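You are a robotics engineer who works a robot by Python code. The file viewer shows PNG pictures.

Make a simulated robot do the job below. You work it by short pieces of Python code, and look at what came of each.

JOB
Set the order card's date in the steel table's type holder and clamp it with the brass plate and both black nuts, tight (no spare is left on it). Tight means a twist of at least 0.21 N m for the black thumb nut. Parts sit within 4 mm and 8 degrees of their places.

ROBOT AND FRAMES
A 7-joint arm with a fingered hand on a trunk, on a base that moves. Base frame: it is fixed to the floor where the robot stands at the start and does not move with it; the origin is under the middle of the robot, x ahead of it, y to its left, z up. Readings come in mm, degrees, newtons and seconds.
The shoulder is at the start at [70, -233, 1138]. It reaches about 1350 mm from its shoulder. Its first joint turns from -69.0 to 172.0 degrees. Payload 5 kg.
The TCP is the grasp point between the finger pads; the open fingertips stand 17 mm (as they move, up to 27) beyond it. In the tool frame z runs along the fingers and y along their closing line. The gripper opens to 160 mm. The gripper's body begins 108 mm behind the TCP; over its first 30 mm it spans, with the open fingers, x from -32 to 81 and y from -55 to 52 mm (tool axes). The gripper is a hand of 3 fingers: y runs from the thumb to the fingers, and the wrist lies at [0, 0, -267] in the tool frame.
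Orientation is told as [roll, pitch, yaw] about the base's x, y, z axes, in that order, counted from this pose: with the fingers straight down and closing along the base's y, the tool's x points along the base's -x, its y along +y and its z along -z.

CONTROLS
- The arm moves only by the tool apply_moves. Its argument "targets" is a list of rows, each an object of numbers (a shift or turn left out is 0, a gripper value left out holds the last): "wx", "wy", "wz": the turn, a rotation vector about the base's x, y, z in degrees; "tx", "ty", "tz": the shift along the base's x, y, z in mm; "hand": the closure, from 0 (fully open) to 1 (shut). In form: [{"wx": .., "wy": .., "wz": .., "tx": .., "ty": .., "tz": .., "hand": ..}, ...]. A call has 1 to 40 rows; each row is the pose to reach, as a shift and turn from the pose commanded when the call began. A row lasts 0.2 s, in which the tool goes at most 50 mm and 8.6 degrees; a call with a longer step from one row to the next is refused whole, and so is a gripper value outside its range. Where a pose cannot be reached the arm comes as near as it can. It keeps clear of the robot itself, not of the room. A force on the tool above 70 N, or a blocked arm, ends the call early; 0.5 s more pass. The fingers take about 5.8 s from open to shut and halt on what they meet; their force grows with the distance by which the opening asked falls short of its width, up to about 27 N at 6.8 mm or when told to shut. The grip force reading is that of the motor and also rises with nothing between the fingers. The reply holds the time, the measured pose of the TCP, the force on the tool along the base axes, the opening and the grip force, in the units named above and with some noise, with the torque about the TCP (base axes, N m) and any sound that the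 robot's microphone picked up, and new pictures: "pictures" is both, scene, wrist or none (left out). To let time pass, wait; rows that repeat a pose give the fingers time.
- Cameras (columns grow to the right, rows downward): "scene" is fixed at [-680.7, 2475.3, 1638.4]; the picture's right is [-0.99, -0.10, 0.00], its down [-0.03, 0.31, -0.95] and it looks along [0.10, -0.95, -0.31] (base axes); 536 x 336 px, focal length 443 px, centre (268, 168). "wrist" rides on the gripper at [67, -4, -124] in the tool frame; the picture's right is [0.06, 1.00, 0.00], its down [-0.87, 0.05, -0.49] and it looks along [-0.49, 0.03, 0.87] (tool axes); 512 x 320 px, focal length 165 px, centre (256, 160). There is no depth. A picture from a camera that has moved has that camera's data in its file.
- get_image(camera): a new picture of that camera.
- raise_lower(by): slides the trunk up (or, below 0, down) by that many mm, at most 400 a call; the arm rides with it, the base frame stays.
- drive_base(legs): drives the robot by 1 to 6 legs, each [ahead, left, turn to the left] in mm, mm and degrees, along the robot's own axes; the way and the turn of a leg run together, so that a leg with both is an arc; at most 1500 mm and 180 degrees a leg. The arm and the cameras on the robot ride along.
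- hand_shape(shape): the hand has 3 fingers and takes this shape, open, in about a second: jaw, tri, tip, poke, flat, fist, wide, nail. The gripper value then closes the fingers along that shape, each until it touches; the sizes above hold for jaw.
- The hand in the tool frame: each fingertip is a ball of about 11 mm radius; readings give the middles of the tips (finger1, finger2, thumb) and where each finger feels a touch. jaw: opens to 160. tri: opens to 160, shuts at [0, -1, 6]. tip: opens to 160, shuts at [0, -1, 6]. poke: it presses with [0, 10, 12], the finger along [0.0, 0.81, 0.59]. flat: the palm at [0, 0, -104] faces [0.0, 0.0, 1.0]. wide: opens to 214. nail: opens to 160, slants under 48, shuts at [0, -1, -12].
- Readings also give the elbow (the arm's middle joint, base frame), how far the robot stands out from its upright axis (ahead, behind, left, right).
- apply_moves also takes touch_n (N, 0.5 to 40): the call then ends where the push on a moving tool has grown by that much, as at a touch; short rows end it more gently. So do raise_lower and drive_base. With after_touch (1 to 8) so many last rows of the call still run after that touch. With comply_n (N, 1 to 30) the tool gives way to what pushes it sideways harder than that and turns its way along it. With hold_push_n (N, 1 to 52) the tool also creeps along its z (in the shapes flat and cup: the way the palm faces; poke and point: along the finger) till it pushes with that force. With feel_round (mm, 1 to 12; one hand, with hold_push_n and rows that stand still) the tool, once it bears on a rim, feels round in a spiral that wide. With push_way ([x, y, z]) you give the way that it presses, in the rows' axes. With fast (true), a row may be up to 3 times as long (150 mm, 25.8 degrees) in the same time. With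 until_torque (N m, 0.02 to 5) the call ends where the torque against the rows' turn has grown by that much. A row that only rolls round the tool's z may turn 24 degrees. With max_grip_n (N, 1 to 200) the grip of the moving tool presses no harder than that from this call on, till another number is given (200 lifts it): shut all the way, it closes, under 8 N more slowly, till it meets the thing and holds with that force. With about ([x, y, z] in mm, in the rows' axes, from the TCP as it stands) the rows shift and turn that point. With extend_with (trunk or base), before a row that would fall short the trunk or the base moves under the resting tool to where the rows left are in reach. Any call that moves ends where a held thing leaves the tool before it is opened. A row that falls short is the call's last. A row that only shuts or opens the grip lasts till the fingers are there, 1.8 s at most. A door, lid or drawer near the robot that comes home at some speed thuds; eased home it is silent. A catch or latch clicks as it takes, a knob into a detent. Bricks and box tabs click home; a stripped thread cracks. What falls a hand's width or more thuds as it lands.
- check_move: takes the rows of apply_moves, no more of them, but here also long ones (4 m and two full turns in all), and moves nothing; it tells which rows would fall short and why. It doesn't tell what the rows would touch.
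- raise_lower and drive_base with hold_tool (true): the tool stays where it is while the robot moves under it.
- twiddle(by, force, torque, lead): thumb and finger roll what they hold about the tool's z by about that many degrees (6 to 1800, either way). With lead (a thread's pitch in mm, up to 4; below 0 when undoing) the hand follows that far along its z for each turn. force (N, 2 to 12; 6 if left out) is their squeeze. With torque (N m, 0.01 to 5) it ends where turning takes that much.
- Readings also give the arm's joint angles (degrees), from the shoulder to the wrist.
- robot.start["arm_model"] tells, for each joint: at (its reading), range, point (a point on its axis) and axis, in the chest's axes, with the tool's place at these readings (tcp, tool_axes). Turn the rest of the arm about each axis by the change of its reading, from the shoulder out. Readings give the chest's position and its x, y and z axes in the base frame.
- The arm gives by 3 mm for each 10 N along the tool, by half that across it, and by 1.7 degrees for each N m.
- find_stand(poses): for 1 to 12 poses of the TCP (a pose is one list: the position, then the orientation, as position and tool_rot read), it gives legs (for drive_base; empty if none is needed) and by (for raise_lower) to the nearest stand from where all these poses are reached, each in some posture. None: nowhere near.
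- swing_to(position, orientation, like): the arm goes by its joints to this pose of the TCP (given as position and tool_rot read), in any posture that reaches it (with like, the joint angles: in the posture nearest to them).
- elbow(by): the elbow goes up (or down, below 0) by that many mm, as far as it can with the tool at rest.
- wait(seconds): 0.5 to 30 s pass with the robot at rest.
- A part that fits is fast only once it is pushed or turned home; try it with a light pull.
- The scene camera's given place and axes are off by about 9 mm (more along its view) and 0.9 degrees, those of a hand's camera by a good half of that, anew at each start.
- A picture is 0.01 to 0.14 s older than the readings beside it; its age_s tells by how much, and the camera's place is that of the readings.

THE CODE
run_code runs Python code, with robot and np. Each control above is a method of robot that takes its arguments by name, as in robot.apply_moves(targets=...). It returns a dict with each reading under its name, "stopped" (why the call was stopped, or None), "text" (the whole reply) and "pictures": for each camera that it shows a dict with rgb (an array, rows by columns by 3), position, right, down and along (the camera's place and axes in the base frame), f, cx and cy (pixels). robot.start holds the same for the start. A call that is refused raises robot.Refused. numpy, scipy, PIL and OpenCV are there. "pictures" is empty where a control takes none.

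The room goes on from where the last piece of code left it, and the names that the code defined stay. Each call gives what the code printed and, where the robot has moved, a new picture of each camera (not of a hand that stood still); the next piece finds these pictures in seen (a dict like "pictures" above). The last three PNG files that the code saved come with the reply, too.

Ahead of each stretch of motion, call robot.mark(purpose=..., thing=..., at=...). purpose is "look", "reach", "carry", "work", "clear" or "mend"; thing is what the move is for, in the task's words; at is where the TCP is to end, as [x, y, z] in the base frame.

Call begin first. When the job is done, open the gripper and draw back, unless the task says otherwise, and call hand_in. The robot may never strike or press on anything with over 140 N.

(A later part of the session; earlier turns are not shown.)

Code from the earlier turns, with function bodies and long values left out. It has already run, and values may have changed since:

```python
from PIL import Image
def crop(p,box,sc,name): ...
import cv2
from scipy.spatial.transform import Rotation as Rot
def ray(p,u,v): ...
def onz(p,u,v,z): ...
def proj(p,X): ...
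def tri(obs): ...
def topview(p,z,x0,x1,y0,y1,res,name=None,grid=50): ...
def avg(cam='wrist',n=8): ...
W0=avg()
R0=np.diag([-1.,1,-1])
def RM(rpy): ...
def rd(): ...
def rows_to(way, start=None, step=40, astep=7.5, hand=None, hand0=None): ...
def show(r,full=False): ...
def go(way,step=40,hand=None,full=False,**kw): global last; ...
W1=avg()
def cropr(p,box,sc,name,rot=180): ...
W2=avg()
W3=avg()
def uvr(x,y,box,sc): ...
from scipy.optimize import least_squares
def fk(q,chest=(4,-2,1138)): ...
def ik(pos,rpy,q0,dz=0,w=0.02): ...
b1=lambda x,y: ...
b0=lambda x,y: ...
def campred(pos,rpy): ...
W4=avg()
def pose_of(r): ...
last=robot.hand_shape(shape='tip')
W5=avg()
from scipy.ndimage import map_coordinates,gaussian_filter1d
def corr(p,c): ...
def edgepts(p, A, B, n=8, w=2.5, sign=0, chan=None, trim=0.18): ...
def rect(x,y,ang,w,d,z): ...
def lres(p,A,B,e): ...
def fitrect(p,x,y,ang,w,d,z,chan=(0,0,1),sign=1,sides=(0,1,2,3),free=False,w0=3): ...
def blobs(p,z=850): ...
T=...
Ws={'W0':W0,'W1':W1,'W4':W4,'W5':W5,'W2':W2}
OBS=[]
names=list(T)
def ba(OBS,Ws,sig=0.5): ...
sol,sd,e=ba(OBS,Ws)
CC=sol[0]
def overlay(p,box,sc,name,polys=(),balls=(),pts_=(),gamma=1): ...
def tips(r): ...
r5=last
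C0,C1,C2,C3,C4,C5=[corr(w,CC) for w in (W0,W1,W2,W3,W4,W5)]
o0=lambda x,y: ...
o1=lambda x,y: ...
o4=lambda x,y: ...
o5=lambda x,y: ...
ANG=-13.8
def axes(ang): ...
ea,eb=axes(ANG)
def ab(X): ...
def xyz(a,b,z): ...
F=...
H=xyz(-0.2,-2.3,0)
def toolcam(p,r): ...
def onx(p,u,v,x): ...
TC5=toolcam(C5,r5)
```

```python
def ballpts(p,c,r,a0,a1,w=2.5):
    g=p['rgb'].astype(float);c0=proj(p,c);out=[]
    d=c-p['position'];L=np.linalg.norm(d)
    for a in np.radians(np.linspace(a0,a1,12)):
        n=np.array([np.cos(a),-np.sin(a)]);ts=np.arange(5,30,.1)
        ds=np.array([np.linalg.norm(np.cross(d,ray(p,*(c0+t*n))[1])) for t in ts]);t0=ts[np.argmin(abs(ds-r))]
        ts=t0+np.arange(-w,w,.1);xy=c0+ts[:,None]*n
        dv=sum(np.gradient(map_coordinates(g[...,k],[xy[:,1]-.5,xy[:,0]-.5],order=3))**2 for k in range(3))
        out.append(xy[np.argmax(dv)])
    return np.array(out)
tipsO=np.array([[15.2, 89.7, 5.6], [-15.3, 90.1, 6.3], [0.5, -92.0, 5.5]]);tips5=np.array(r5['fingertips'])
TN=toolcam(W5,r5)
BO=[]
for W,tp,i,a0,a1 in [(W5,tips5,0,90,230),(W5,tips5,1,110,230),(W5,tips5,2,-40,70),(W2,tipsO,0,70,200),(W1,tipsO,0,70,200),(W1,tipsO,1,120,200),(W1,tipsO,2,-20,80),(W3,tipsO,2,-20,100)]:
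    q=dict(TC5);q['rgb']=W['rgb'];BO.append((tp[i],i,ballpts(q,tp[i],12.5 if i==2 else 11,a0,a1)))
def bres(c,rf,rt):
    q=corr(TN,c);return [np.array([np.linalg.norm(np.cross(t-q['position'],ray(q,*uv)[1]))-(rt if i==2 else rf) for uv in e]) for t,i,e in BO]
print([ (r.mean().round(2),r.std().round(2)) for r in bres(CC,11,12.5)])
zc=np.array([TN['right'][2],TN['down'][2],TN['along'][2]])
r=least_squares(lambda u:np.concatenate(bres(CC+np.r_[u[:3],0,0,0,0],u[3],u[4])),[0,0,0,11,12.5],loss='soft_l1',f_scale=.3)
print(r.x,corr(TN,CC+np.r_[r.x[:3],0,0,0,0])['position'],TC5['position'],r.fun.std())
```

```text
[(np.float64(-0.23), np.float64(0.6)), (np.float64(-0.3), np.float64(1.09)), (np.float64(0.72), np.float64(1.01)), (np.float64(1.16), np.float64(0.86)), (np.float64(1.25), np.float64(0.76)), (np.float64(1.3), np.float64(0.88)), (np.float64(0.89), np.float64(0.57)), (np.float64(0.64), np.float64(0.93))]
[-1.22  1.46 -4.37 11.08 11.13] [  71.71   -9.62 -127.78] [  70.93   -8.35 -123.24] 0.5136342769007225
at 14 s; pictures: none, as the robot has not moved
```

```python
Ct=CC+np.r_[r.x[:3],0,0,0,0]
BO=[]
for W,tp,i,a0,a1 in [(W5,tips5,0,100,230),(W5,tips5,1,120,230),(W5,tips5,2,-30,70),(W2,tipsO,0,70,190),(W1,tipsO,0,70,190),(W1,tipsO,1,120,190),(W1,tipsO,2,-10,80),(W3,tipsO,2,-10,100)]:
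    q=corr(TN,Ct);q['rgb']=W['rgb'];BO.append((tp[i],i,ballpts(q,tp[i],11.3,a0,a1,w=1.5)))
def ba(OBS,Ws,sig=0.5):
    wn=list(Ws)
    def un(u):
        return u[:7],u[7],u[8],u[9],u[12:12+4*len(names)].reshape(-1,4),u[12+4*len(names):].reshape(-1,6),u[10:12]
    def f(u):
        c,z,d,bias,t,dv,rr=un(u);r=[]
        cams={k:corr(Ws[k],c+np.r_[dv[i],0]) for i,k in enumerate(wn)}
        for k,n,E in OBS:
            cs=rect(*t[names.index(n)],d,z)
            for i,e in E.items(): r.append((lres(cams[k],cs[i],cs[(i+1)%4],e)-bias)/.25)
        r.append(c/[4,4,4,.5,.5,.5,.3]);r.append((dv/[sig,sig,sig,.08,.08,.08]).ravel())
        r.append(np.concatenate(bres(c,*rr))/1.0);r.append((rr-[11,11.7])/.4)
        return np.concatenate(r)
    u0=np.r_[Ct,853,26,0,11,11.5,sol[4].ravel(),np.zeros(6*len(wn))]
    r=least_squares(f,u0,loss='soft_l1');sd=np.sqrt(np.diag(np.linalg.inv(r.jac.T@r.jac)))
    return un(r.x),un(sd),np.sqrt(np.mean(r.fun**2))
sol,sd,e=ba(OBS,Ws)
print(e);print(sol[:4],sol[6]);print(sd[:4]);print(dict(zip(names,sol[4])))
CC=sol[0];print(corr(TN,CC)['position']);print([ (r.mean().round(2),r.std().round(2)) for r in bres(CC,*sol[6])])
C0,C1,C2,C3,C4,C5n=[corr(w,CC) for w in (W0,W1,W2,W3,W4,W5)]
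def recam(o):
    for w in (W0,W1,W4,W5):
        if o[0]['rgb'] is w['rgb']: return (corr(w,CC),o[1],o[2])
C5=C5n
for k,o in F.items():
    X,e=tri([recam(x) for x in o]);print(k,X,ab(X).round(1))
print('board',tri([recam(o) for o in [b0(569,350),b1(221,441)]]+[(C5,279.5,52.3)]),tri([recam(o) for o in [b0(1103,507),b1(1043,502)]]))
```

```text
0.5151299767218593
(array([-5.1 , -3.11, -5.83, -0.13,  0.18, -0.33,  0.02]), np.float64(852.6386330086057), np.float64(25.230610808350594), np.float64(-0.3932156261063437)) [10.94 11.5 ]
(array([0.37, 0.35, 0.71, 0.09, 0.07, 0.08, 0.23]), np.float64(0.818420074523468), np.float64(0.16025101697691266), np.float64(0.03523264684593583))
{'BB': array([700.37,  -0.69, -13.82,  27.36]), 'JAN': array([690.52, -50.74,  -2.46,  39.16]), 'JUN': array([752.66, -13.59, -13.87,  39.09]), '2': array([743.15, -69.47,  -7.5 ,  17.14]), 'JUL': array([726.91, 106.39, -13.6 ,  39.34]), '5': array([740.04, 159.62, -14.27,  16.96]), '2b': array([793.43, 124.83, -19.47,  16.8 ]), '4': array([717.73,  34.1 ,  61.81,  17.12]), '7': array([774.95,  88.78, -27.1 ,  16.88]), '3': array([765.96,  39.87, -14.86,  16.37])}
[  71.52   -9.11 -127.31]
[(np.float64(-0.26), np.float64(0.45)), (np.float64(-0.29), np.float64(0.27)), (np.float64(0.59), np.float64(0.63)), (np.float64(0.19), np.float64(0.41)), (np.float64(0.27), np.float64(0.43)), (np.float64(0.12), np.float64(0.13)), (np.float64(-0.34), np.float64(0.2)), (np.float64(-0.23), np.float64(0.6))]
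base FR [576.8 -10.7 829.3] [ 95.1 -29.2 829.3]
base FL [621.4 173.7 829.7] [-94.6 -29.8 829.7]
base BL [679.6 159.8 828.4] [-95.   30.  828.4]
base BR [634.5 -24.7 830.2] [ 95.   30.2 830.2]
blockR FL [595.6  26.3 857.5] [ 54.7 -19.7 857.5]
blockR BL [633.4  17.  857.8] [ 54.7  19.2 857.8]
blockR FR [587.9  -9.4 859.5] [ 91.2 -18.7 859.5]
blockR BR [625.4 -18.2 858.7] [ 90.8  19.8 858.7]
blockL FR [621.5 131.9 858.1] [-54.  -19.8 858.1]
blockL BR [659.2 122.6 859.8] [-54.   19.1 859.8]
blockL FL [629.3 166.5 858.7] [-89.5 -20.4 858.7]
blockL BL [668.3 157.4 858. ] [-89.9  19.6 858. ]
studR top [609.8   1.2 882.3] [ 75.7   0.  882.3]
studR base [610.6   2.3 856.4] [ 74.5   0.6 856.4]
studL top [646.  146.1 880.7] [-73.6   0.6 880.7]
studL base [646.5 148.9 857.2] [-76.5   0.5 857.2]
boltR [601.9 -29.8 823.2] [107.7  -0.2 823.2]
rail back inner R [628.3  21.  853.7] [ 52.1  13.3 853.7]
rail back inner L [654.5 121.3 844.4] [-51.6  14.8 844.4]
rail front inner L [626.4 129.4 844.1] [-52.7 -14.4 844.1]
floor BL [653.9 122.7 832.8] [-52.8  13.9 832.8]
floor FL [627.6 128.8 830.2] [-52.4 -13.1 830.2]
board (array([657.9, -77.1, 822.1]), [[0.6, 0.1], [-0.1, 0.6], [1.1, -0.6]]) (array([723.5, 193.1, 824.7]), [[-0.0, 0.1], [0.0, -0.2]])
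at 14 s; pictures: none, as the robot has not moved
```

```python
H=xyz(0.2,0,0)
TP={n:t for n,t in zip(names,sol[4])}
def hv(op): return 1-op/160
def look(n=8): return corr(avg('wrist',n),CC)
t=TP['7'];e7=axes(t[2])[1];c7=np.array([t[0],t[1],0])
robot.mark(purpose='reach',thing='type piece 7',at=[t[0],t[1],853.5])
go([(c7+[0,0,905],[0,0,90+t[2]],30),(c7+e7+[0,0,880],[0,0,90+t[2]],13)],hand=hv(30))
C6=look()
v,E,e=fitrect(C6,*t[:3],18,26,852.4,free=True);print(v,e)
overlay(C6,(170,60,350,220),7,'a.png',polys=[rect(*TP[n][:3],T[n][3],26,852.4) for n in names],balls=[(c,11) for c in tips(last)],gamma=.7)
```

```text
{'stopped': None, 'clock': 16.0, 'position': [778.3, 88.6, 880.6], 'tool_rot': [0.0, 0.2, 63.1], 'force': [-0.6, -0.7, 0.3], 'wrist_torque': [0.0, 0.01, 0.02], 'opening': 30.1, 'gripper_force': 0.0, 'fingertips': [[14.9, 26.1, 6.5], [-14.3, 25.2, 5.3], [-0.6, -26.5, 4.6]], 'joint angles': [123.5, 4.1, -127.5, 93.8, -53.5, 30.9, 25.5]}
[775.22  90.13 -26.44  18.48  26.21] 0.09822742892078679
at 16 s; pictures: scene, wrist, a.png
```

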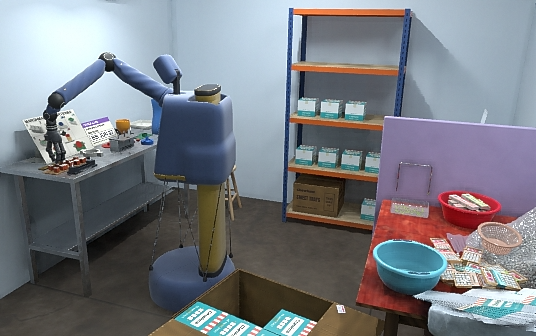

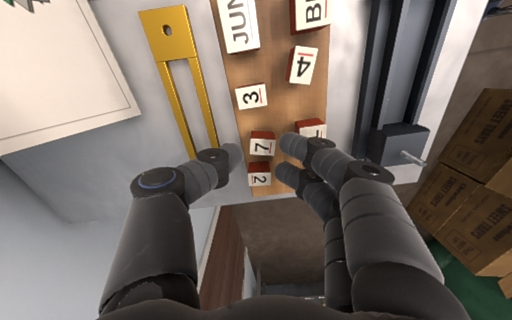

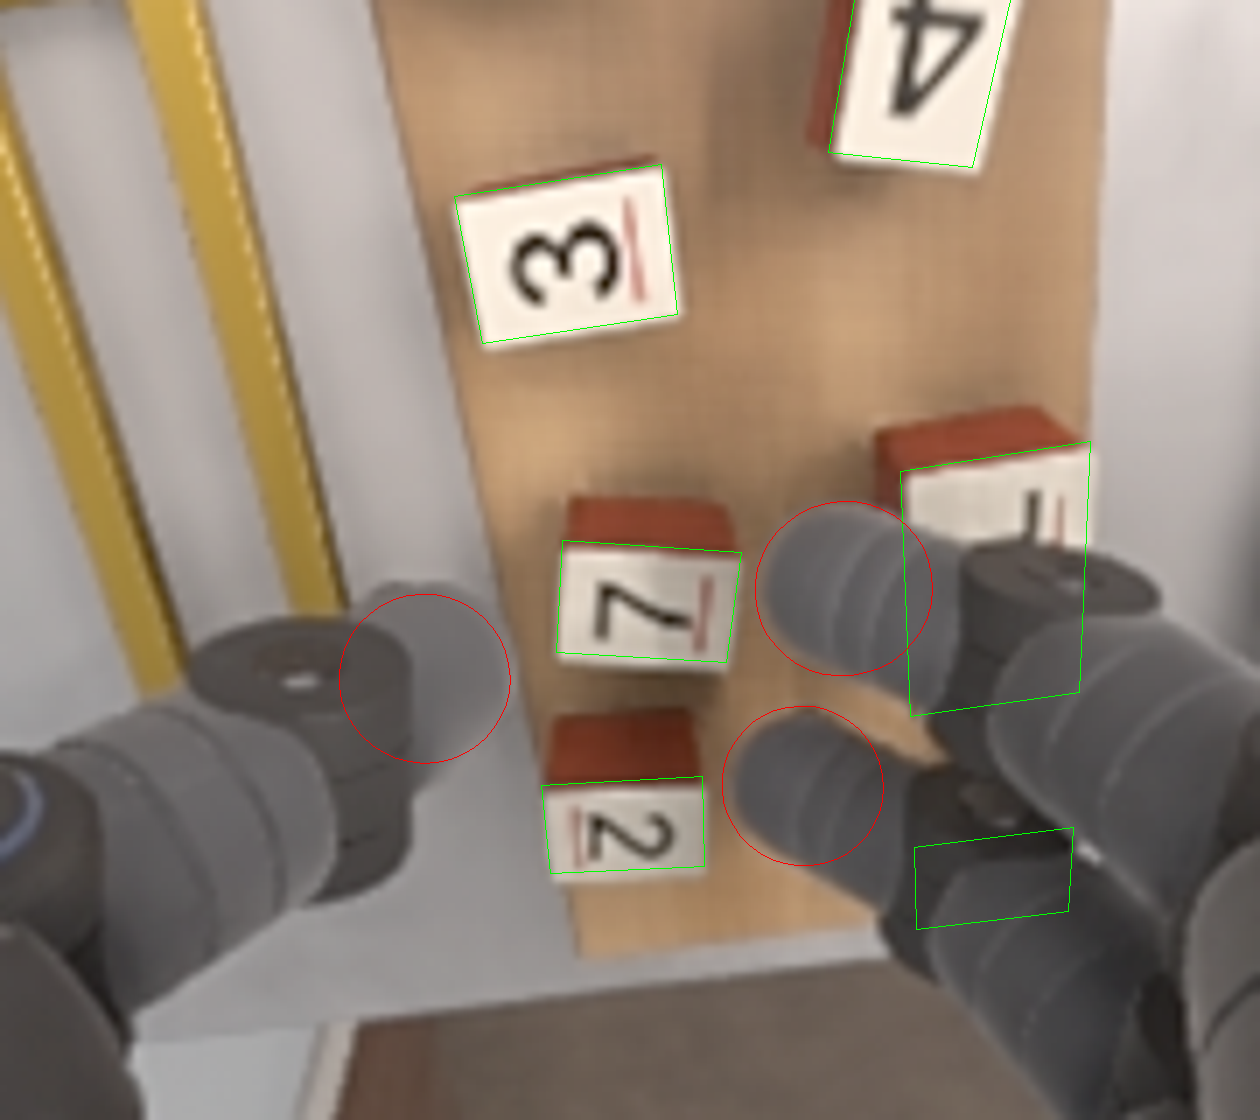

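```python
c7=np.array([775.2,89.8,0]);e7=axes(-26.6)[1];Z=lambda z:np.array([0,0,z]);o=[0,0,63.4]
robot.mark(purpose='reach',thing='type piece 7',at=(c7+8.5*e7+Z(853.7)).tolist())
go([(c7+1.5*e7+Z(864),o,6),(c7+8.8*e7+Z(858.5),o,3),(c7+8.5*e7+Z(853.7),o,2.5)],touch_n=4,full=True)
if not last['stopped']:
    last=robot.apply_moves(targets=[dict(hand=1)],max_grip_n=7);show(last,True)
C7=look()
overlay(C7,(170,60,350,220),7,'a.png',polys=[rect(*TP[n][:3],T[n][3],26,852.4) for n in names],balls=[(c,11) for c in tips(last)],gamma=.7)
```

```text
clock: 18.6
position: [782.0, 83.8, 854.5]
tool_rot: [0.0, 0.2, 63.1]
force: [0.8, -0.5, 0.5]
wrist_torque: [-0.03, 0.0, 0.03]
opening: 29.3
gripper_force: 0.1
shape: tip
fingertips: [[14.2, 25.3, 6.9], [-14.9, 25.6, 5.7], [-0.6, -26.5, 4.6]]
touch: [[16.9, 45.5, 1.2], -, -]
joint angles: [121.8, 3.9, -128.8, 93.4, -52.3, 29.5, 25.3]
elbow: [559.0, -243.8, 1415.0]
joints allow a turn about the tool's z of: [150.0, -210.0]
trunk travel left (down, up): [-529.0, 411.0]
robot x, y, heading: [-1.0, 1.2, -0.1]
stands out: [860.0, 280.0, 280.0, 328.0]
chest position: [5.5, -2.9, 1138.6]
chest axes: [[1.0, 0.0, -0.0049], [0.0, 1.0, 0.0016], [0.0049, -0.0016, 1.0]]
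stopped in row 9: the force on the tool changed by as much as was asked; the commanded pose now lies on the row's line, as far along as the tool got
at 19 s; pictures: scene, wrist, a.png
```

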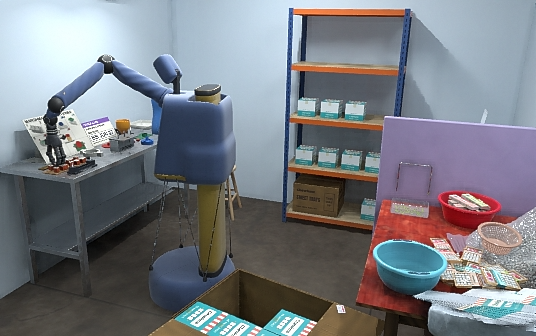

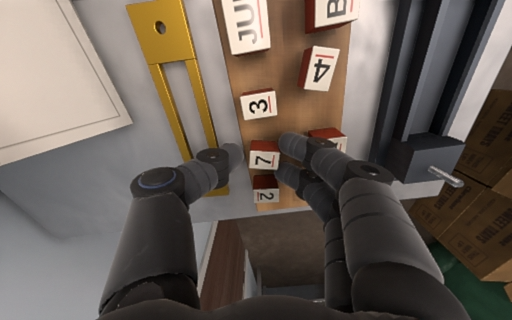

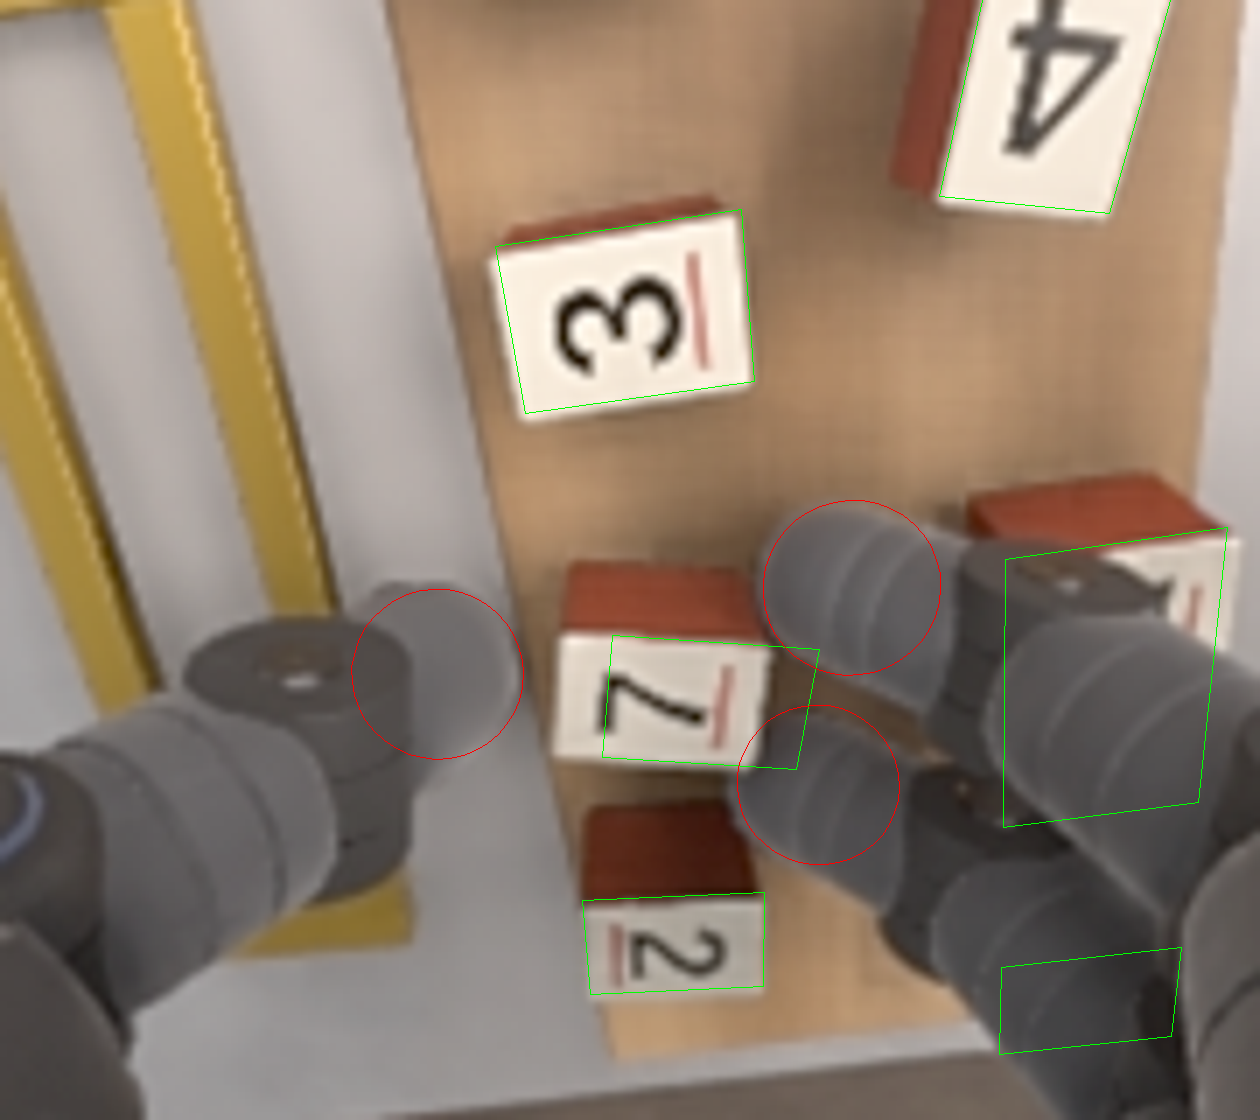

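```python
last=robot.apply_moves(targets=[dict(hand=1)],max_grip_n=8);show(last,True)
def inhand(w,guess=None,zt=1.8,name='a.png',extra=()):
    C=look();R=RM(last['tool_rot']);g=np.array(last['position'])+R@np.array([0,0,zt] if guess is None else guess)
    v,E,e=fitrect(C,g[0],g[1],last['tool_rot'][2]-90,w,26,g[2],free=True)
    print('top fit',v,round(e,2),'ab',ab([v[0],v[1],g[2]]),'tool',R.T@(np.array([v[0],v[1],g[2]])-last['position']),'dyaw',v[2]+90-last['tool_rot'][2])
    overlay(C,(170,60,350,220),7,name,polys=[rect(*v[:3],w,26,g[2]),rect(*v[:3],w,26,g[2]-28)]+holder()+list(extra),gamma=.7)
    return C,v
def holder():
    return [rect(*H[:2],ANG,108,28,844),rect(*H[:2],ANG,190,60,830)]+[rect(*xyz(sg*72,0,0)[:2],ANG,36,40,858) for sg in(-1,1)]+[[xyz(sg*75,0,858),xyz(sg*75,0,882)] for sg in(-1,1)]
if 20<last['opening']<28:
    p=np.array(last['position']);o=last['tool_rot'];OH=[0,0,90+ANG]
    robot.mark(purpose='carry',thing='type piece 7',at=xyz(26,0,861).tolist())
    go([(p+Z(14),o,7),(p+Z(42),o,14),(xyz(-30,105,912),[0,0,67],25),(xyz(20,12,905),OH,35),(xyz(26,0,886),OH,12)],full=True)
    C8,v=inhand(18)
```

```text
clock: 19.7
position: [781.9, 84.0, 854.2]
tool_rot: [-0.1, 0.1, 63.1]
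force: [0.6, 0.1, 0.6]
mean force: [0.02, -0.15, 0.18]
wrist_torque: [0.01, 0.01, 0.01]
opening: 19.6
gripper_force: 7.3
shape: tip
fingertips: [[15.0, 18.2, 6.5], [-14.4, 20.2, 6.3], [0.4, -21.4, 4.0]]
touch: [[7.4, 15.8, 6.3], [-11.1, 14.3, 6.4], [-0.5, -11.0, 5.0]]
joint angles: [121.8, 3.9, -128.8, 93.5, -52.3, 29.4, 25.4]
elbow: [559.0, -243.8, 1415.0]
joints allow a turn about the tool's z of: [150.0, -210.0]
trunk travel left (down, up): [-529.0, 411.0]
robot x, y, heading: [-1.0, 1.2, -0.1]
stands out: [856.0, 280.0, 280.0, 328.0]
chest position: [5.6, -2.8, 1138.6]
chest axes: [[1.0, 0.0, -0.005], [0.0, 1.0, 0.0016], [0.005, -0.0016, 1.0]]
at 20 s; pictures: scene, wrist
```

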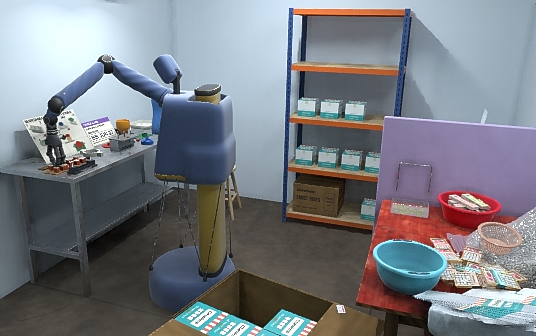

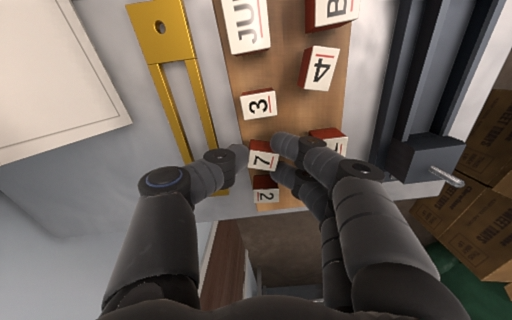

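```python
C8,v=inhand(18,[0,1.5,1.8],name='b.png')
p=np.array(last['position']);o=last['tool_rot'];OH=[0,0,90+ANG]
dy=v[2]+90-o[2]
robot.mark(purpose='carry',thing='type piece 7',at=xyz(26,0,861).tolist())
O1=[0,0,90+ANG-dy]
go([(p+Z(14),o,7),(p+Z(42),o,14),(xyz(-30,105,912),[0,0,68],25),(xyz(20,12,905),O1,35),(xyz(26,1,886),O1,12)],full=True)
C8,v=inhand(18,[0,1.5,1.8])
```

```text
top fit [781.6   86.48 -32.43  18.41  26.01] 0.13 ab [-48.28 146.54 852.4 ] tool [-2.08  1.4   1.8 ] dyaw -5.525019422339938
clock: 22.6
position: [621.4, 48.2, 884.8]
tool_rot: [-0.1, -0.4, 81.8]
force: [-0.3, 0.6, 0.3]
wrist_torque: [-0.05, -0.01, -0.01]
opening: 18.0
gripper_force: 8.0
shape: tip
fingertips: [[15.9, 16.0, 4.7], [-15.1, 20.9, 7.7], [-0.5, -20.4, 4.1]]
touch: [[5.7, 13.4, 5.5], [-12.7, 14.0, 6.1], [-3.2, -10.0, 5.4]]
joint angles: [129.6, 10.8, -124.6, 117.7, -49.8, 23.0, 21.4]
elbow: [511.6, -304.9, 1477.2]
joints allow a turn about the tool's z of: [150.0, -200.0]
trunk travel left (down, up): [-529.0, 411.0]
robot x, y, heading: [-1.0, 1.2, -0.1]
stands out: [697.0, 280.0, 280.0, 404.0]
chest position: [5.5, -2.7, 1138.4]
chest axes: [[1.0, -0.0001, -0.0043], [0.0001, 1.0, 0.0022], [0.0043, -0.0022, 1.0]]
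top fit [619.08  51.59 -23.84  19.02  26.1 ] 0.16 ab [ 24.36  -2.96 883.  ] tool [-3.02  2.78  1.82] dyaw -15.643906110697912
at 23 s; pictures: scene, wrist, b.png, a.png
```

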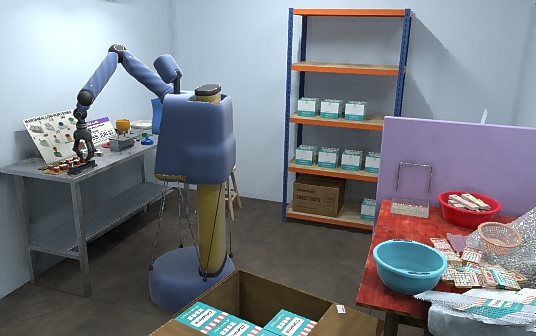

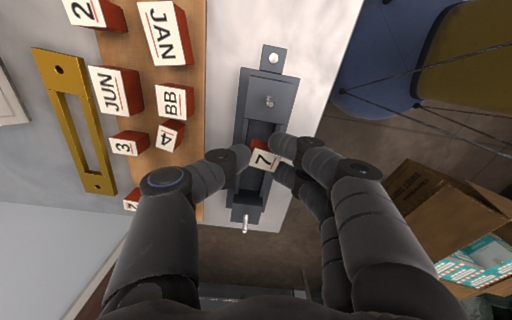

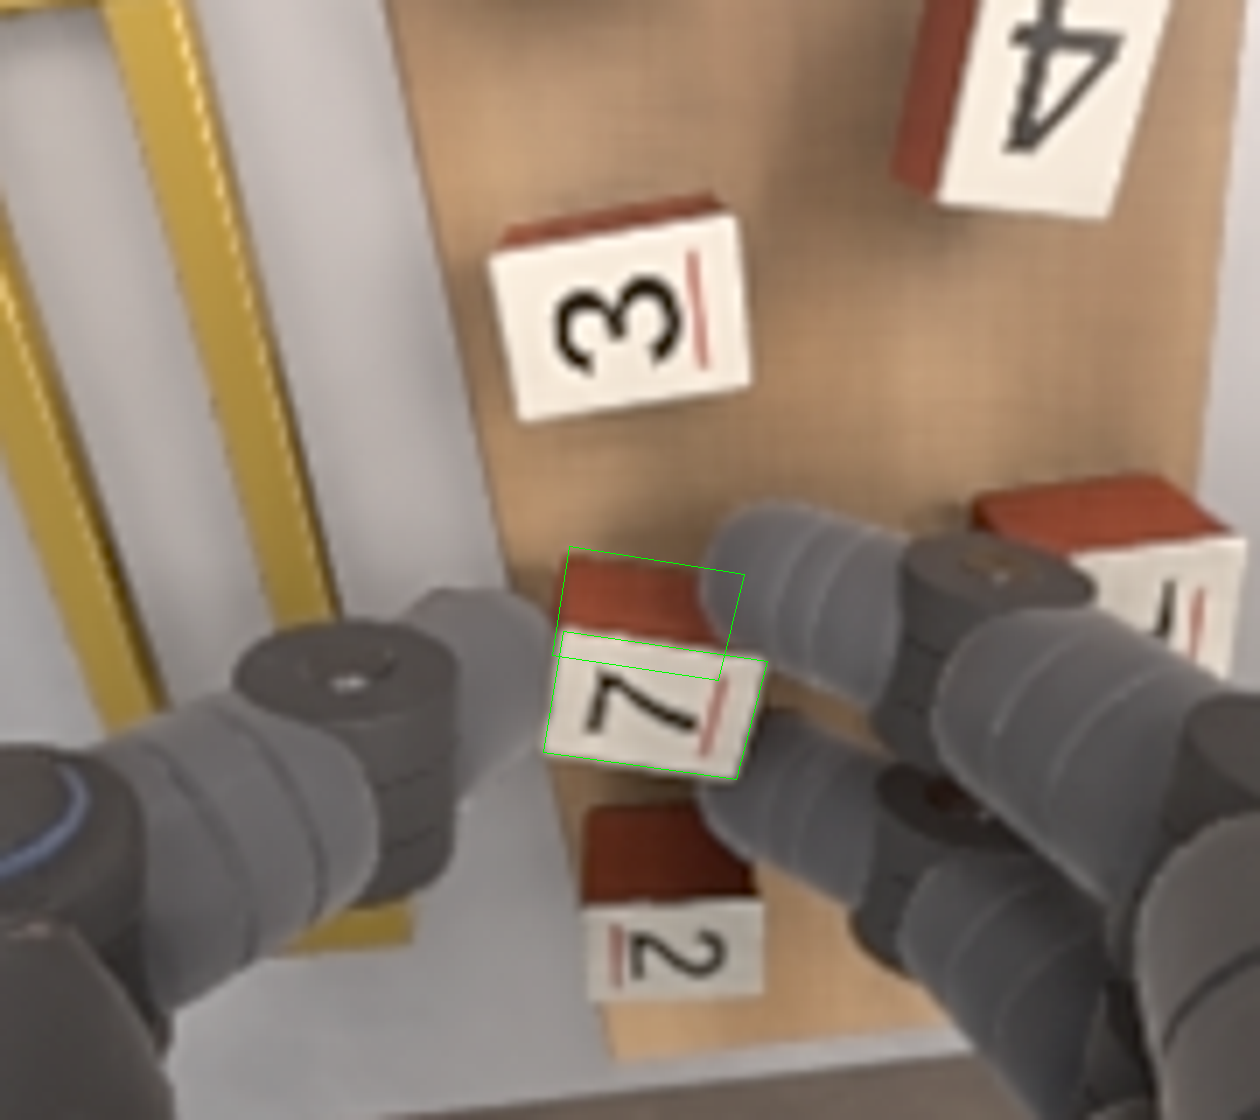

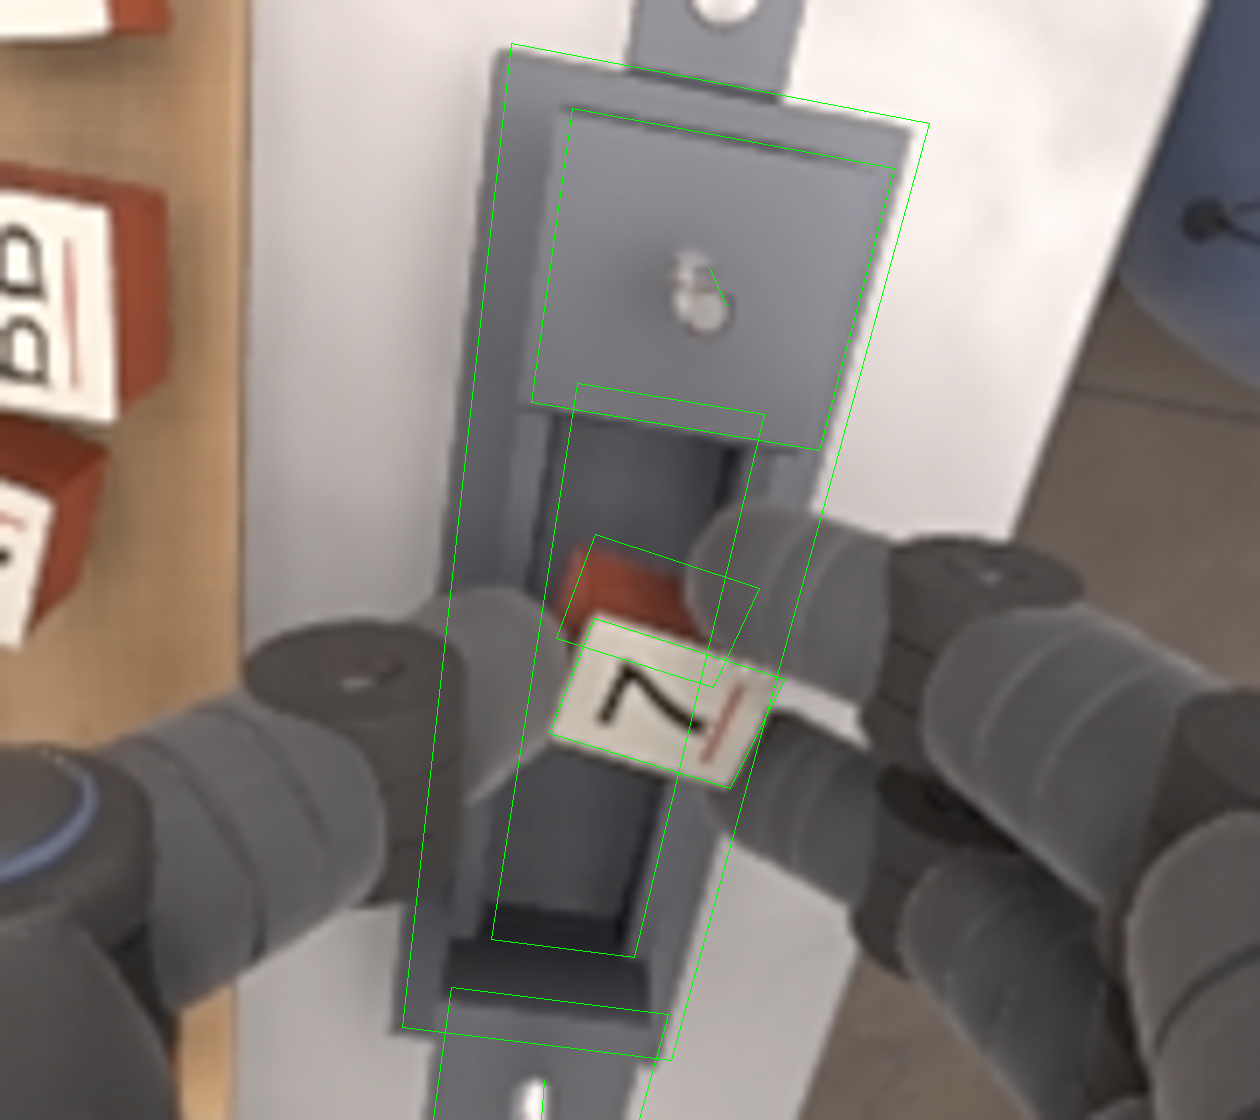

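```python
def hpt(h,a,b,z):
    A,B=axes(h[2]);return np.array([h[0],h[1],0])+A*a+B*b+Z(z+h[3])
def fitholder(C,segs,h0=None,name='b.png',box=(190,50,340,240),sc=6,extra=(),w0=4):
    h=np.array([H[0],H[1],ANG,0.]) if h0 is None else np.array(h0,float)
    for ww in (w0,2,1.2):
        E=[edgepts(C,hpt(h,*s_[0]),hpt(h,*s_[1]),w=ww,trim=.1) for s_ in segs]
        f=lambda u:np.r_[np.concatenate([lres(C,hpt(u,*s_[0]),hpt(u,*s_[1]),e) for s_,e in zip(segs,E) if len(e)]),u[3]*.3,(u[2]-ANG)*1.0,(u[:2]-H[:2])*.05]
        r=least_squares(f,h,loss='soft_l1',f_scale=.3);h=r.x
    print('holder',h,'rms',r.fun.std().round(2),'shift ab',ab([h[0],h[1],0])[:2])
    if name: overlay(C,box,sc,name,polys=hpoly(h)+list(extra),gamma=.6)
    return h
def hpoly(h):
    R=lambda a0,a1,b,z:[hpt(h,a0,-b,z),hpt(h,a1,-b,z),hpt(h,a1,b,z),hpt(h,a0,b,z)]
    return [R(-54,54,14,844),R(-95,95,30,830),R(54,90,20,858),R(-90,-54,20,858)]+[[hpt(h,sg*75,0,858),hpt(h,sg*75,0,882)] for sg in(-1,1)]
def hab(h,X):
    A,B=axes(h[2]);d=np.array(X)-[h[0],h[1],0];return np.array([d@A,d@B,d[2]-h[3]])
def boxpt(u,w,i,j,k):
    R=Rot.from_euler('xyz',[u[3],u[4],u[5]-90],degrees=True).as_matrix();return u[:3]+R@np.array([i*w/2,j*13,-28*k])
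def fitbox(C,v,zt,w):
    u=np.array([v[0],v[1],zt,0,0,v[2]]);u0=u.copy()
    sg=[((-1,-1,0),(1,-1,0),(0,0,1)),((1,-1,0),(1,1,0),(0,0,1)),((1,1,0),(-1,1,0),(0,0,1)),((-1,1,0),(-1,-1,0),(0,0,1)),((1,1,1),(1,-.1,1),(1,0,-1)),((1,1,.2),(1,1,1),(1,0,-1))]
    for ww in(3,2,1.2):
        E=[edgepts(C,boxpt(u,w,*a),boxpt(u,w,*b),w=min(ww,1.5) if c==(0,0,1) else ww,chan=c) for a,b,c in sg]
        f=lambda x:np.r_[np.concatenate([lres(C,boxpt(x,w,*a),boxpt(x,w,*b),e) for (a,b,c),e in zip(sg,E) if len(e)]),(x[2]-zt)*1.0,x[3:5]*.1]
        r=least_squares(f,u,loss='soft_l1',f_scale=.3);u=r.x
    print('box',u,r.fun.std().round(2));return u
def boxpoly(u,w): return [[boxpt(u,w,i,j,k) for i,j in((-1,-1),(1,-1),(1,1),(-1,1))] for k in(0,1)]
SEG=[((95,-28,830),(95,-13,830)),((95,13,830),(95,28,830)),((90,30,830),(25,30,830)),((-45,30,830),(-90,30,830)),((-45,-30,830),(-90,-30,830)),((55,-30,830),(40,-30,830)),((54,-12,858),(54,12,858)),((-54,-18,858),(-54,18,858))]
C8,v=inhand(18,[-3,2.8,1.8],name='a.png')
u=fitbox(C8,[619.08,51.59,-23.84],883,18)
h=fitholder(C8,SEG,extra=boxpoly(u,18))
print('bottom',hab(h,boxpt(u,18,0,0,1)),'top',hab(h,u[:3]))
```

```text
top fit [619.08  51.59 -23.88  19.02  26.1 ] 0.16 ab [ 24.37  -2.96 883.02] tool [-3.01  2.78  1.8 ] dyaw -15.675228828947198
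box [619.16  50.24 885.28   6.1    5.08 -22.16] 0.59
holder [630.25  74.65 -14.     2.05] rms 0.39 shift ab [-0.69  2.39]
bottom [ 24.35  -1.56 855.5 ] top [ 26.37  -4.86 883.23]
at 23 s; pictures: a.png, b.png
```

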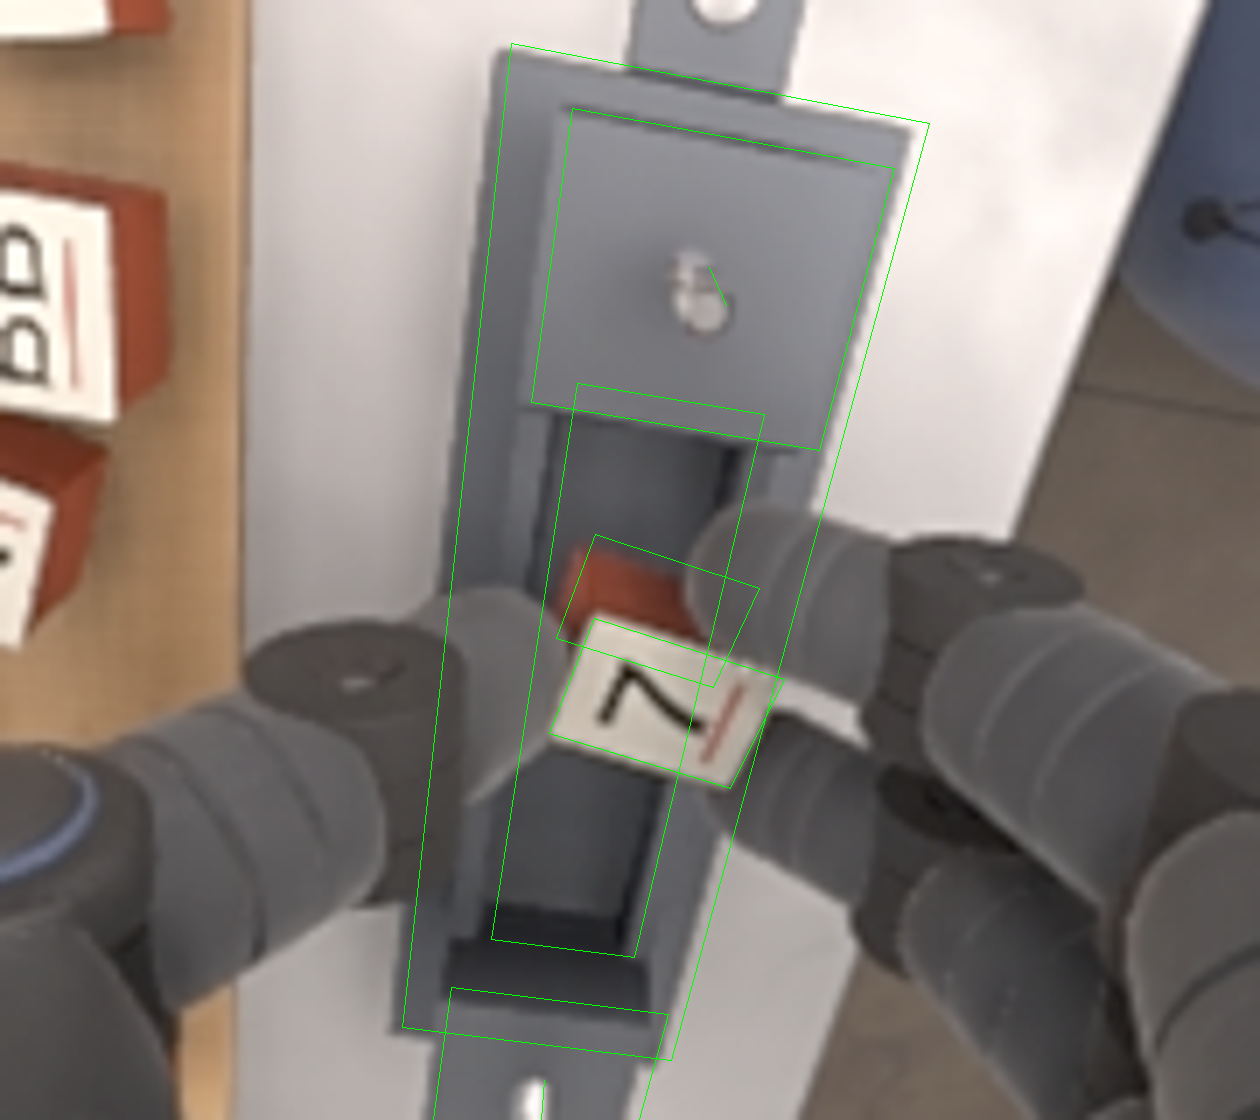

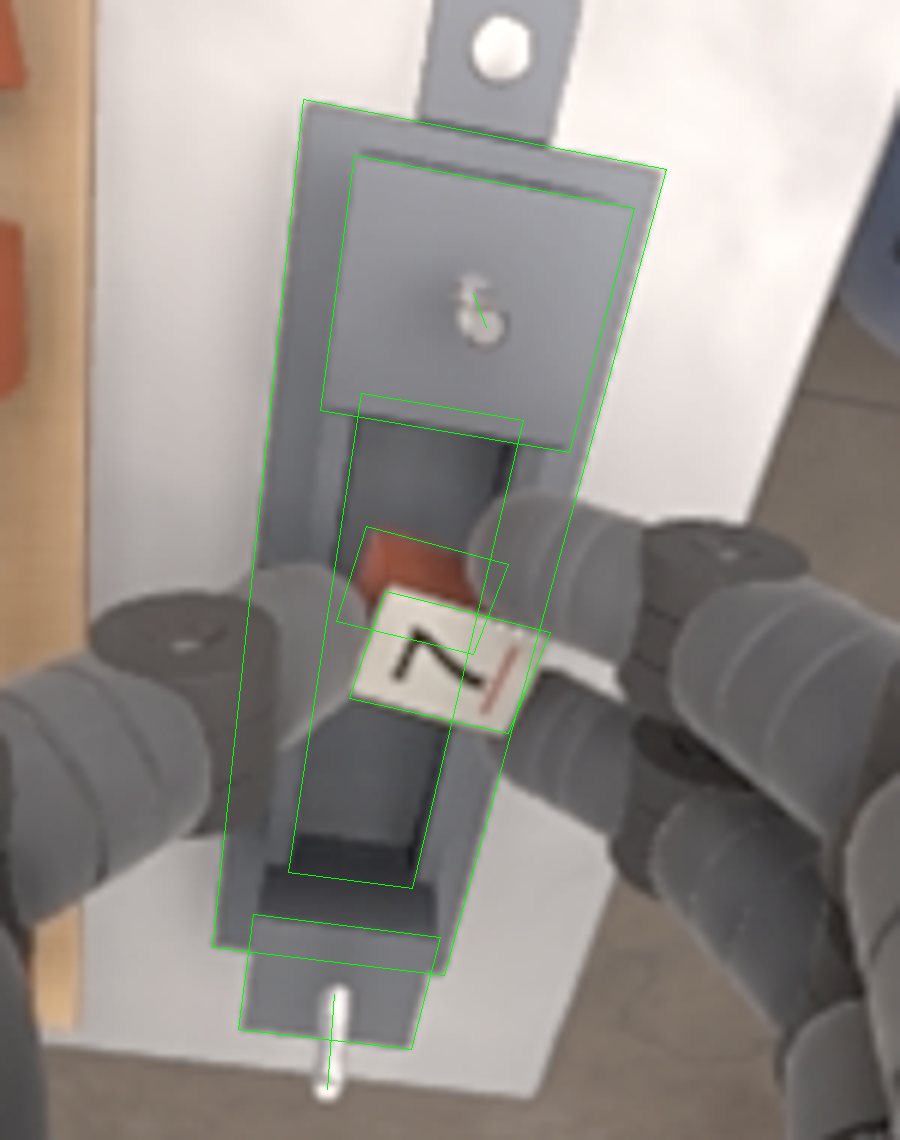

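```python
for C,nm in ((C6,('3','4','7','2b')),(C7,('3','4','2b')),(C8,('BB','JUN','JAN','4','3'))):
  for n in nm:
    t=TP[n];v,E,e=fitrect(C,*t[:3],T[n][3],26,852.6,free=True,w0=4);print(n,v,round(e,2),v[:2]-t[:2],end=' ')
    c=rect(*v[:3],T[n][3],26,826);i=0 if C is C8 else 1
    if n in('BB','JUN','JAN','7','2b'):
        E=edgepts(C,c[i],c[i+1],w=2.5,chan=(0,1,0))
        print('bottom z',least_squares(lambda z:lres(C,c[i]+Z(z[0]),c[i+1]+Z(z[0]),E),[0]).x+826,end='')
    print()
overlay(C8,(225,105,300,225),11,'a.png',gamma=.5)
overlay(C7,(330,0,480,200),6,'b.png',gamma=.5)
```

```text
3 [765.9   40.56 -13.92  18.14  26.41] 0.08 [-0.06  0.69] 
4 [717.06  35.    61.36  18.1   26.21] 0.09 [-0.67  0.9 ] 
7 [775.19  90.05 -26.44  18.45  26.18] 0.1 [0.24 1.27] bottom z [827.88]
2b [793.67 126.64 -20.23  18.57  26.37] 0.14 [0.24 1.82] bottom z [826.67]
3 [766.69  40.36 -14.06  17.98  26.28] 0.08 [0.73 0.5 ] 
4 [718.1   34.71  61.46  17.89  25.96] 0.07 [0.37 0.61] 
2b [793.77 126.07 -19.52  18.3   25.67] 0.16 [0.34 1.24] bottom z [826.75]
BB [703.05   0.42 -13.99  28.5   26.63] 0.1 [2.68 1.11] bottom z [827.05]
JUN [755.99 -12.82 -14.02  40.34  26.55] 0.09 [3.32 0.77] bottom z [826.66]
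JAN [692.94 -50.18  -2.8   40.15  26.55] 0.08 [2.42 0.56] bottom z [828.4]
4 [720.64  35.53  61.31  18.31  26.77] 0.09 [2.91 1.43] 
3 [769.5   41.07 -14.31  18.33  26.63] 0.1 [3.53 1.2 ]
at 23 s; pictures: a.png, b.png
```

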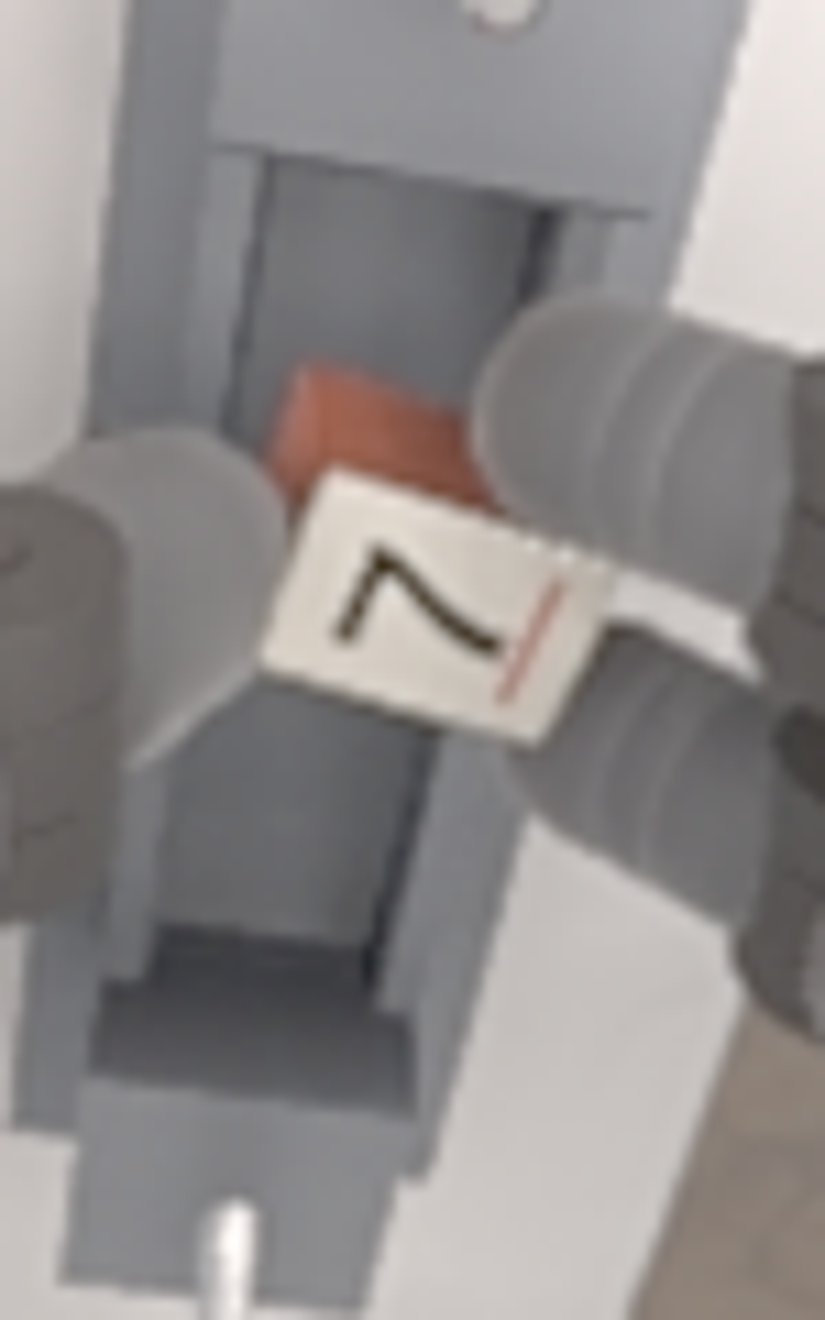

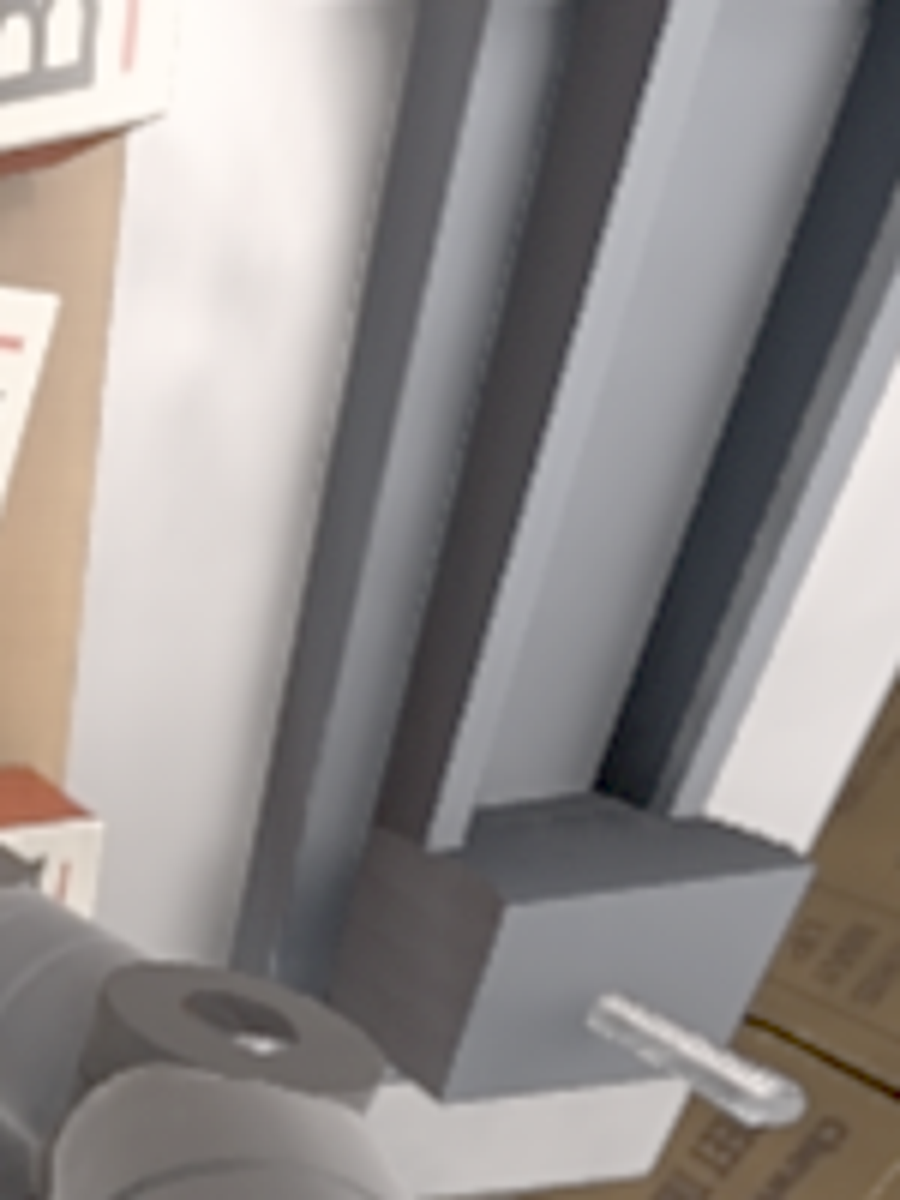

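```python
def boxpt(u,w,i,j,k):
    R=Rot.from_euler('xyz',[u[3],u[4],u[5]-90],degrees=True).as_matrix();return u[:3]+R@np.array([i*w/2,j*13,-26*k])
obs=[((1,1,0),(335,464)),((1,-1,0),(620,566)),((-1,-1,0),(534,743)),((-1,1,0),(262,661)),((1,1,1),(308,358))]
for sz in (1,10):
    r=least_squares(lambda u:np.r_[np.concatenate([proj(C8,boxpt(u,18,*k))-[225+x/11,105+y/11] for k,(x,y) in obs])/.3,(u[2]-883.5)/sz],u)
    print(r.x,r.fun.std(),hab(h,r.x[:3]),hab(h,boxpt(r.x,18,0,0,1)))
    if sz==1:u=r.x
for x,y,z in [(262,155,842),(225,400,842),(557,212,842),(540,290,842),(160,925,830),(368,948,830),(148,975,842),(378,1005,842),(217,146,858),(648,216,858),(80,1075,858),(417,1117,858)]:
    print(hab(h,onz(C8,225+x/11,105+y/11,z+h[3])))
```

```text
[619.01  51.28 882.93   4.53   5.12 -26.3 ] 0.9535499673528389 [ 25.4   -5.26 880.88] [ 23.57  -2.76 855.07]
[619.01  51.61 882.32   4.54   5.05 -26.28] 0.9223926913262815 [ 25.07  -5.34 880.27] [ 23.28  -2.84 854.45]
[ 49.49  14.82 842.  ]
[ 24.11  14.84 842.  ]
[ 48.8  -13.83 842.  ]
[ 40.87 -13.96 842.  ]
[-54.92  13.04 830.  ]
[-54.17 -13.93 830.  ]
[-52.79  13.71 842.  ]
[-52.8 -14.8 842. ]
[ 54.27  18.77 858.  ]
[ 54.5  -18.93 858.  ]
[-54.71  19.82 858.  ]
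[-54.68 -19.48 858.  ]
at 23 s; pictures: none, as the robot has not moved
```

```python
def rpy_of(R): return Rot.from_matrix(R@R0.T).as_euler('xyz',degrees=True)
def align(u,h,a,zb,gain=1.0):
    Rp=Rot.from_euler('xyz',[u[3],u[4],u[5]-90],degrees=True);Rt=Rot.from_euler('z',h[2]-90,degrees=True)
    D=Rot.from_rotvec((Rt*Rp.inv()).as_rotvec()*gain).as_matrix();B=boxpt(u,18,0,0,1)
    return hpt(h,a,0,zb)+D@(np.array(last['position'])-B),rpy_of(D@RM(last['tool_rot']))
pos,o=align(u,h,19,847,.88);print(pos,o)
robot.mark(purpose='carry',thing='type piece 7',at=(pos-Z(16)).tolist())
go([(pos,o,4)],full=True)
C9=look()
h=fitholder(C9,SEG,h0=h)
overlay(C9,(225,105,315,205),12,'a.png',gamma=.5)
```

```text
[628.42  53.58 876.8 ] [ 5.06  2.7  92.9 ]
clock: 23.7
position: [629.2, 54.3, 879.7]
tool_rot: [5.1, 2.8, 92.8]
force: [-0.7, 0.4, 0.7]
wrist_torque: [0.0, 0.0, 0.01]
opening: 17.3
gripper_force: 8.2
shape: tip
fingertips: [[14.7, 15.1, 6.1], [-14.6, 20.8, 5.8], [-0.5, -20.4, 4.1]]
touch: [[6.4, 13.0, 6.1], [-12.9, 12.8, 6.7], [-3.2, -8.9, 4.8]]
joint angles: [128.9, 7.2, -126.4, 112.4, -50.6, 30.4, 8.1]
elbow: [521.5, -274.6, 1472.4]
joints allow a turn about the tool's z of: [170.0, -190.0]
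trunk travel left (down, up): [-529.0, 411.0]
robot x, y, heading: [-1.0, 1.2, -0.1]
stands out: [708.0, 280.0, 280.0, 368.0]
chest position: [4.7, -1.4, 1138.3]
chest axes: [[1.0, -0.0001, -0.0045], [0.0002, 1.0, 0.0016], [0.0045, -0.0016, 1.0]]
holder [629.31  74.38 -13.82   3.25] rms 0.54 shift ab [-0.2   1.54]
at 24 s; pictures: scene, wrist, b.png, a.png
```

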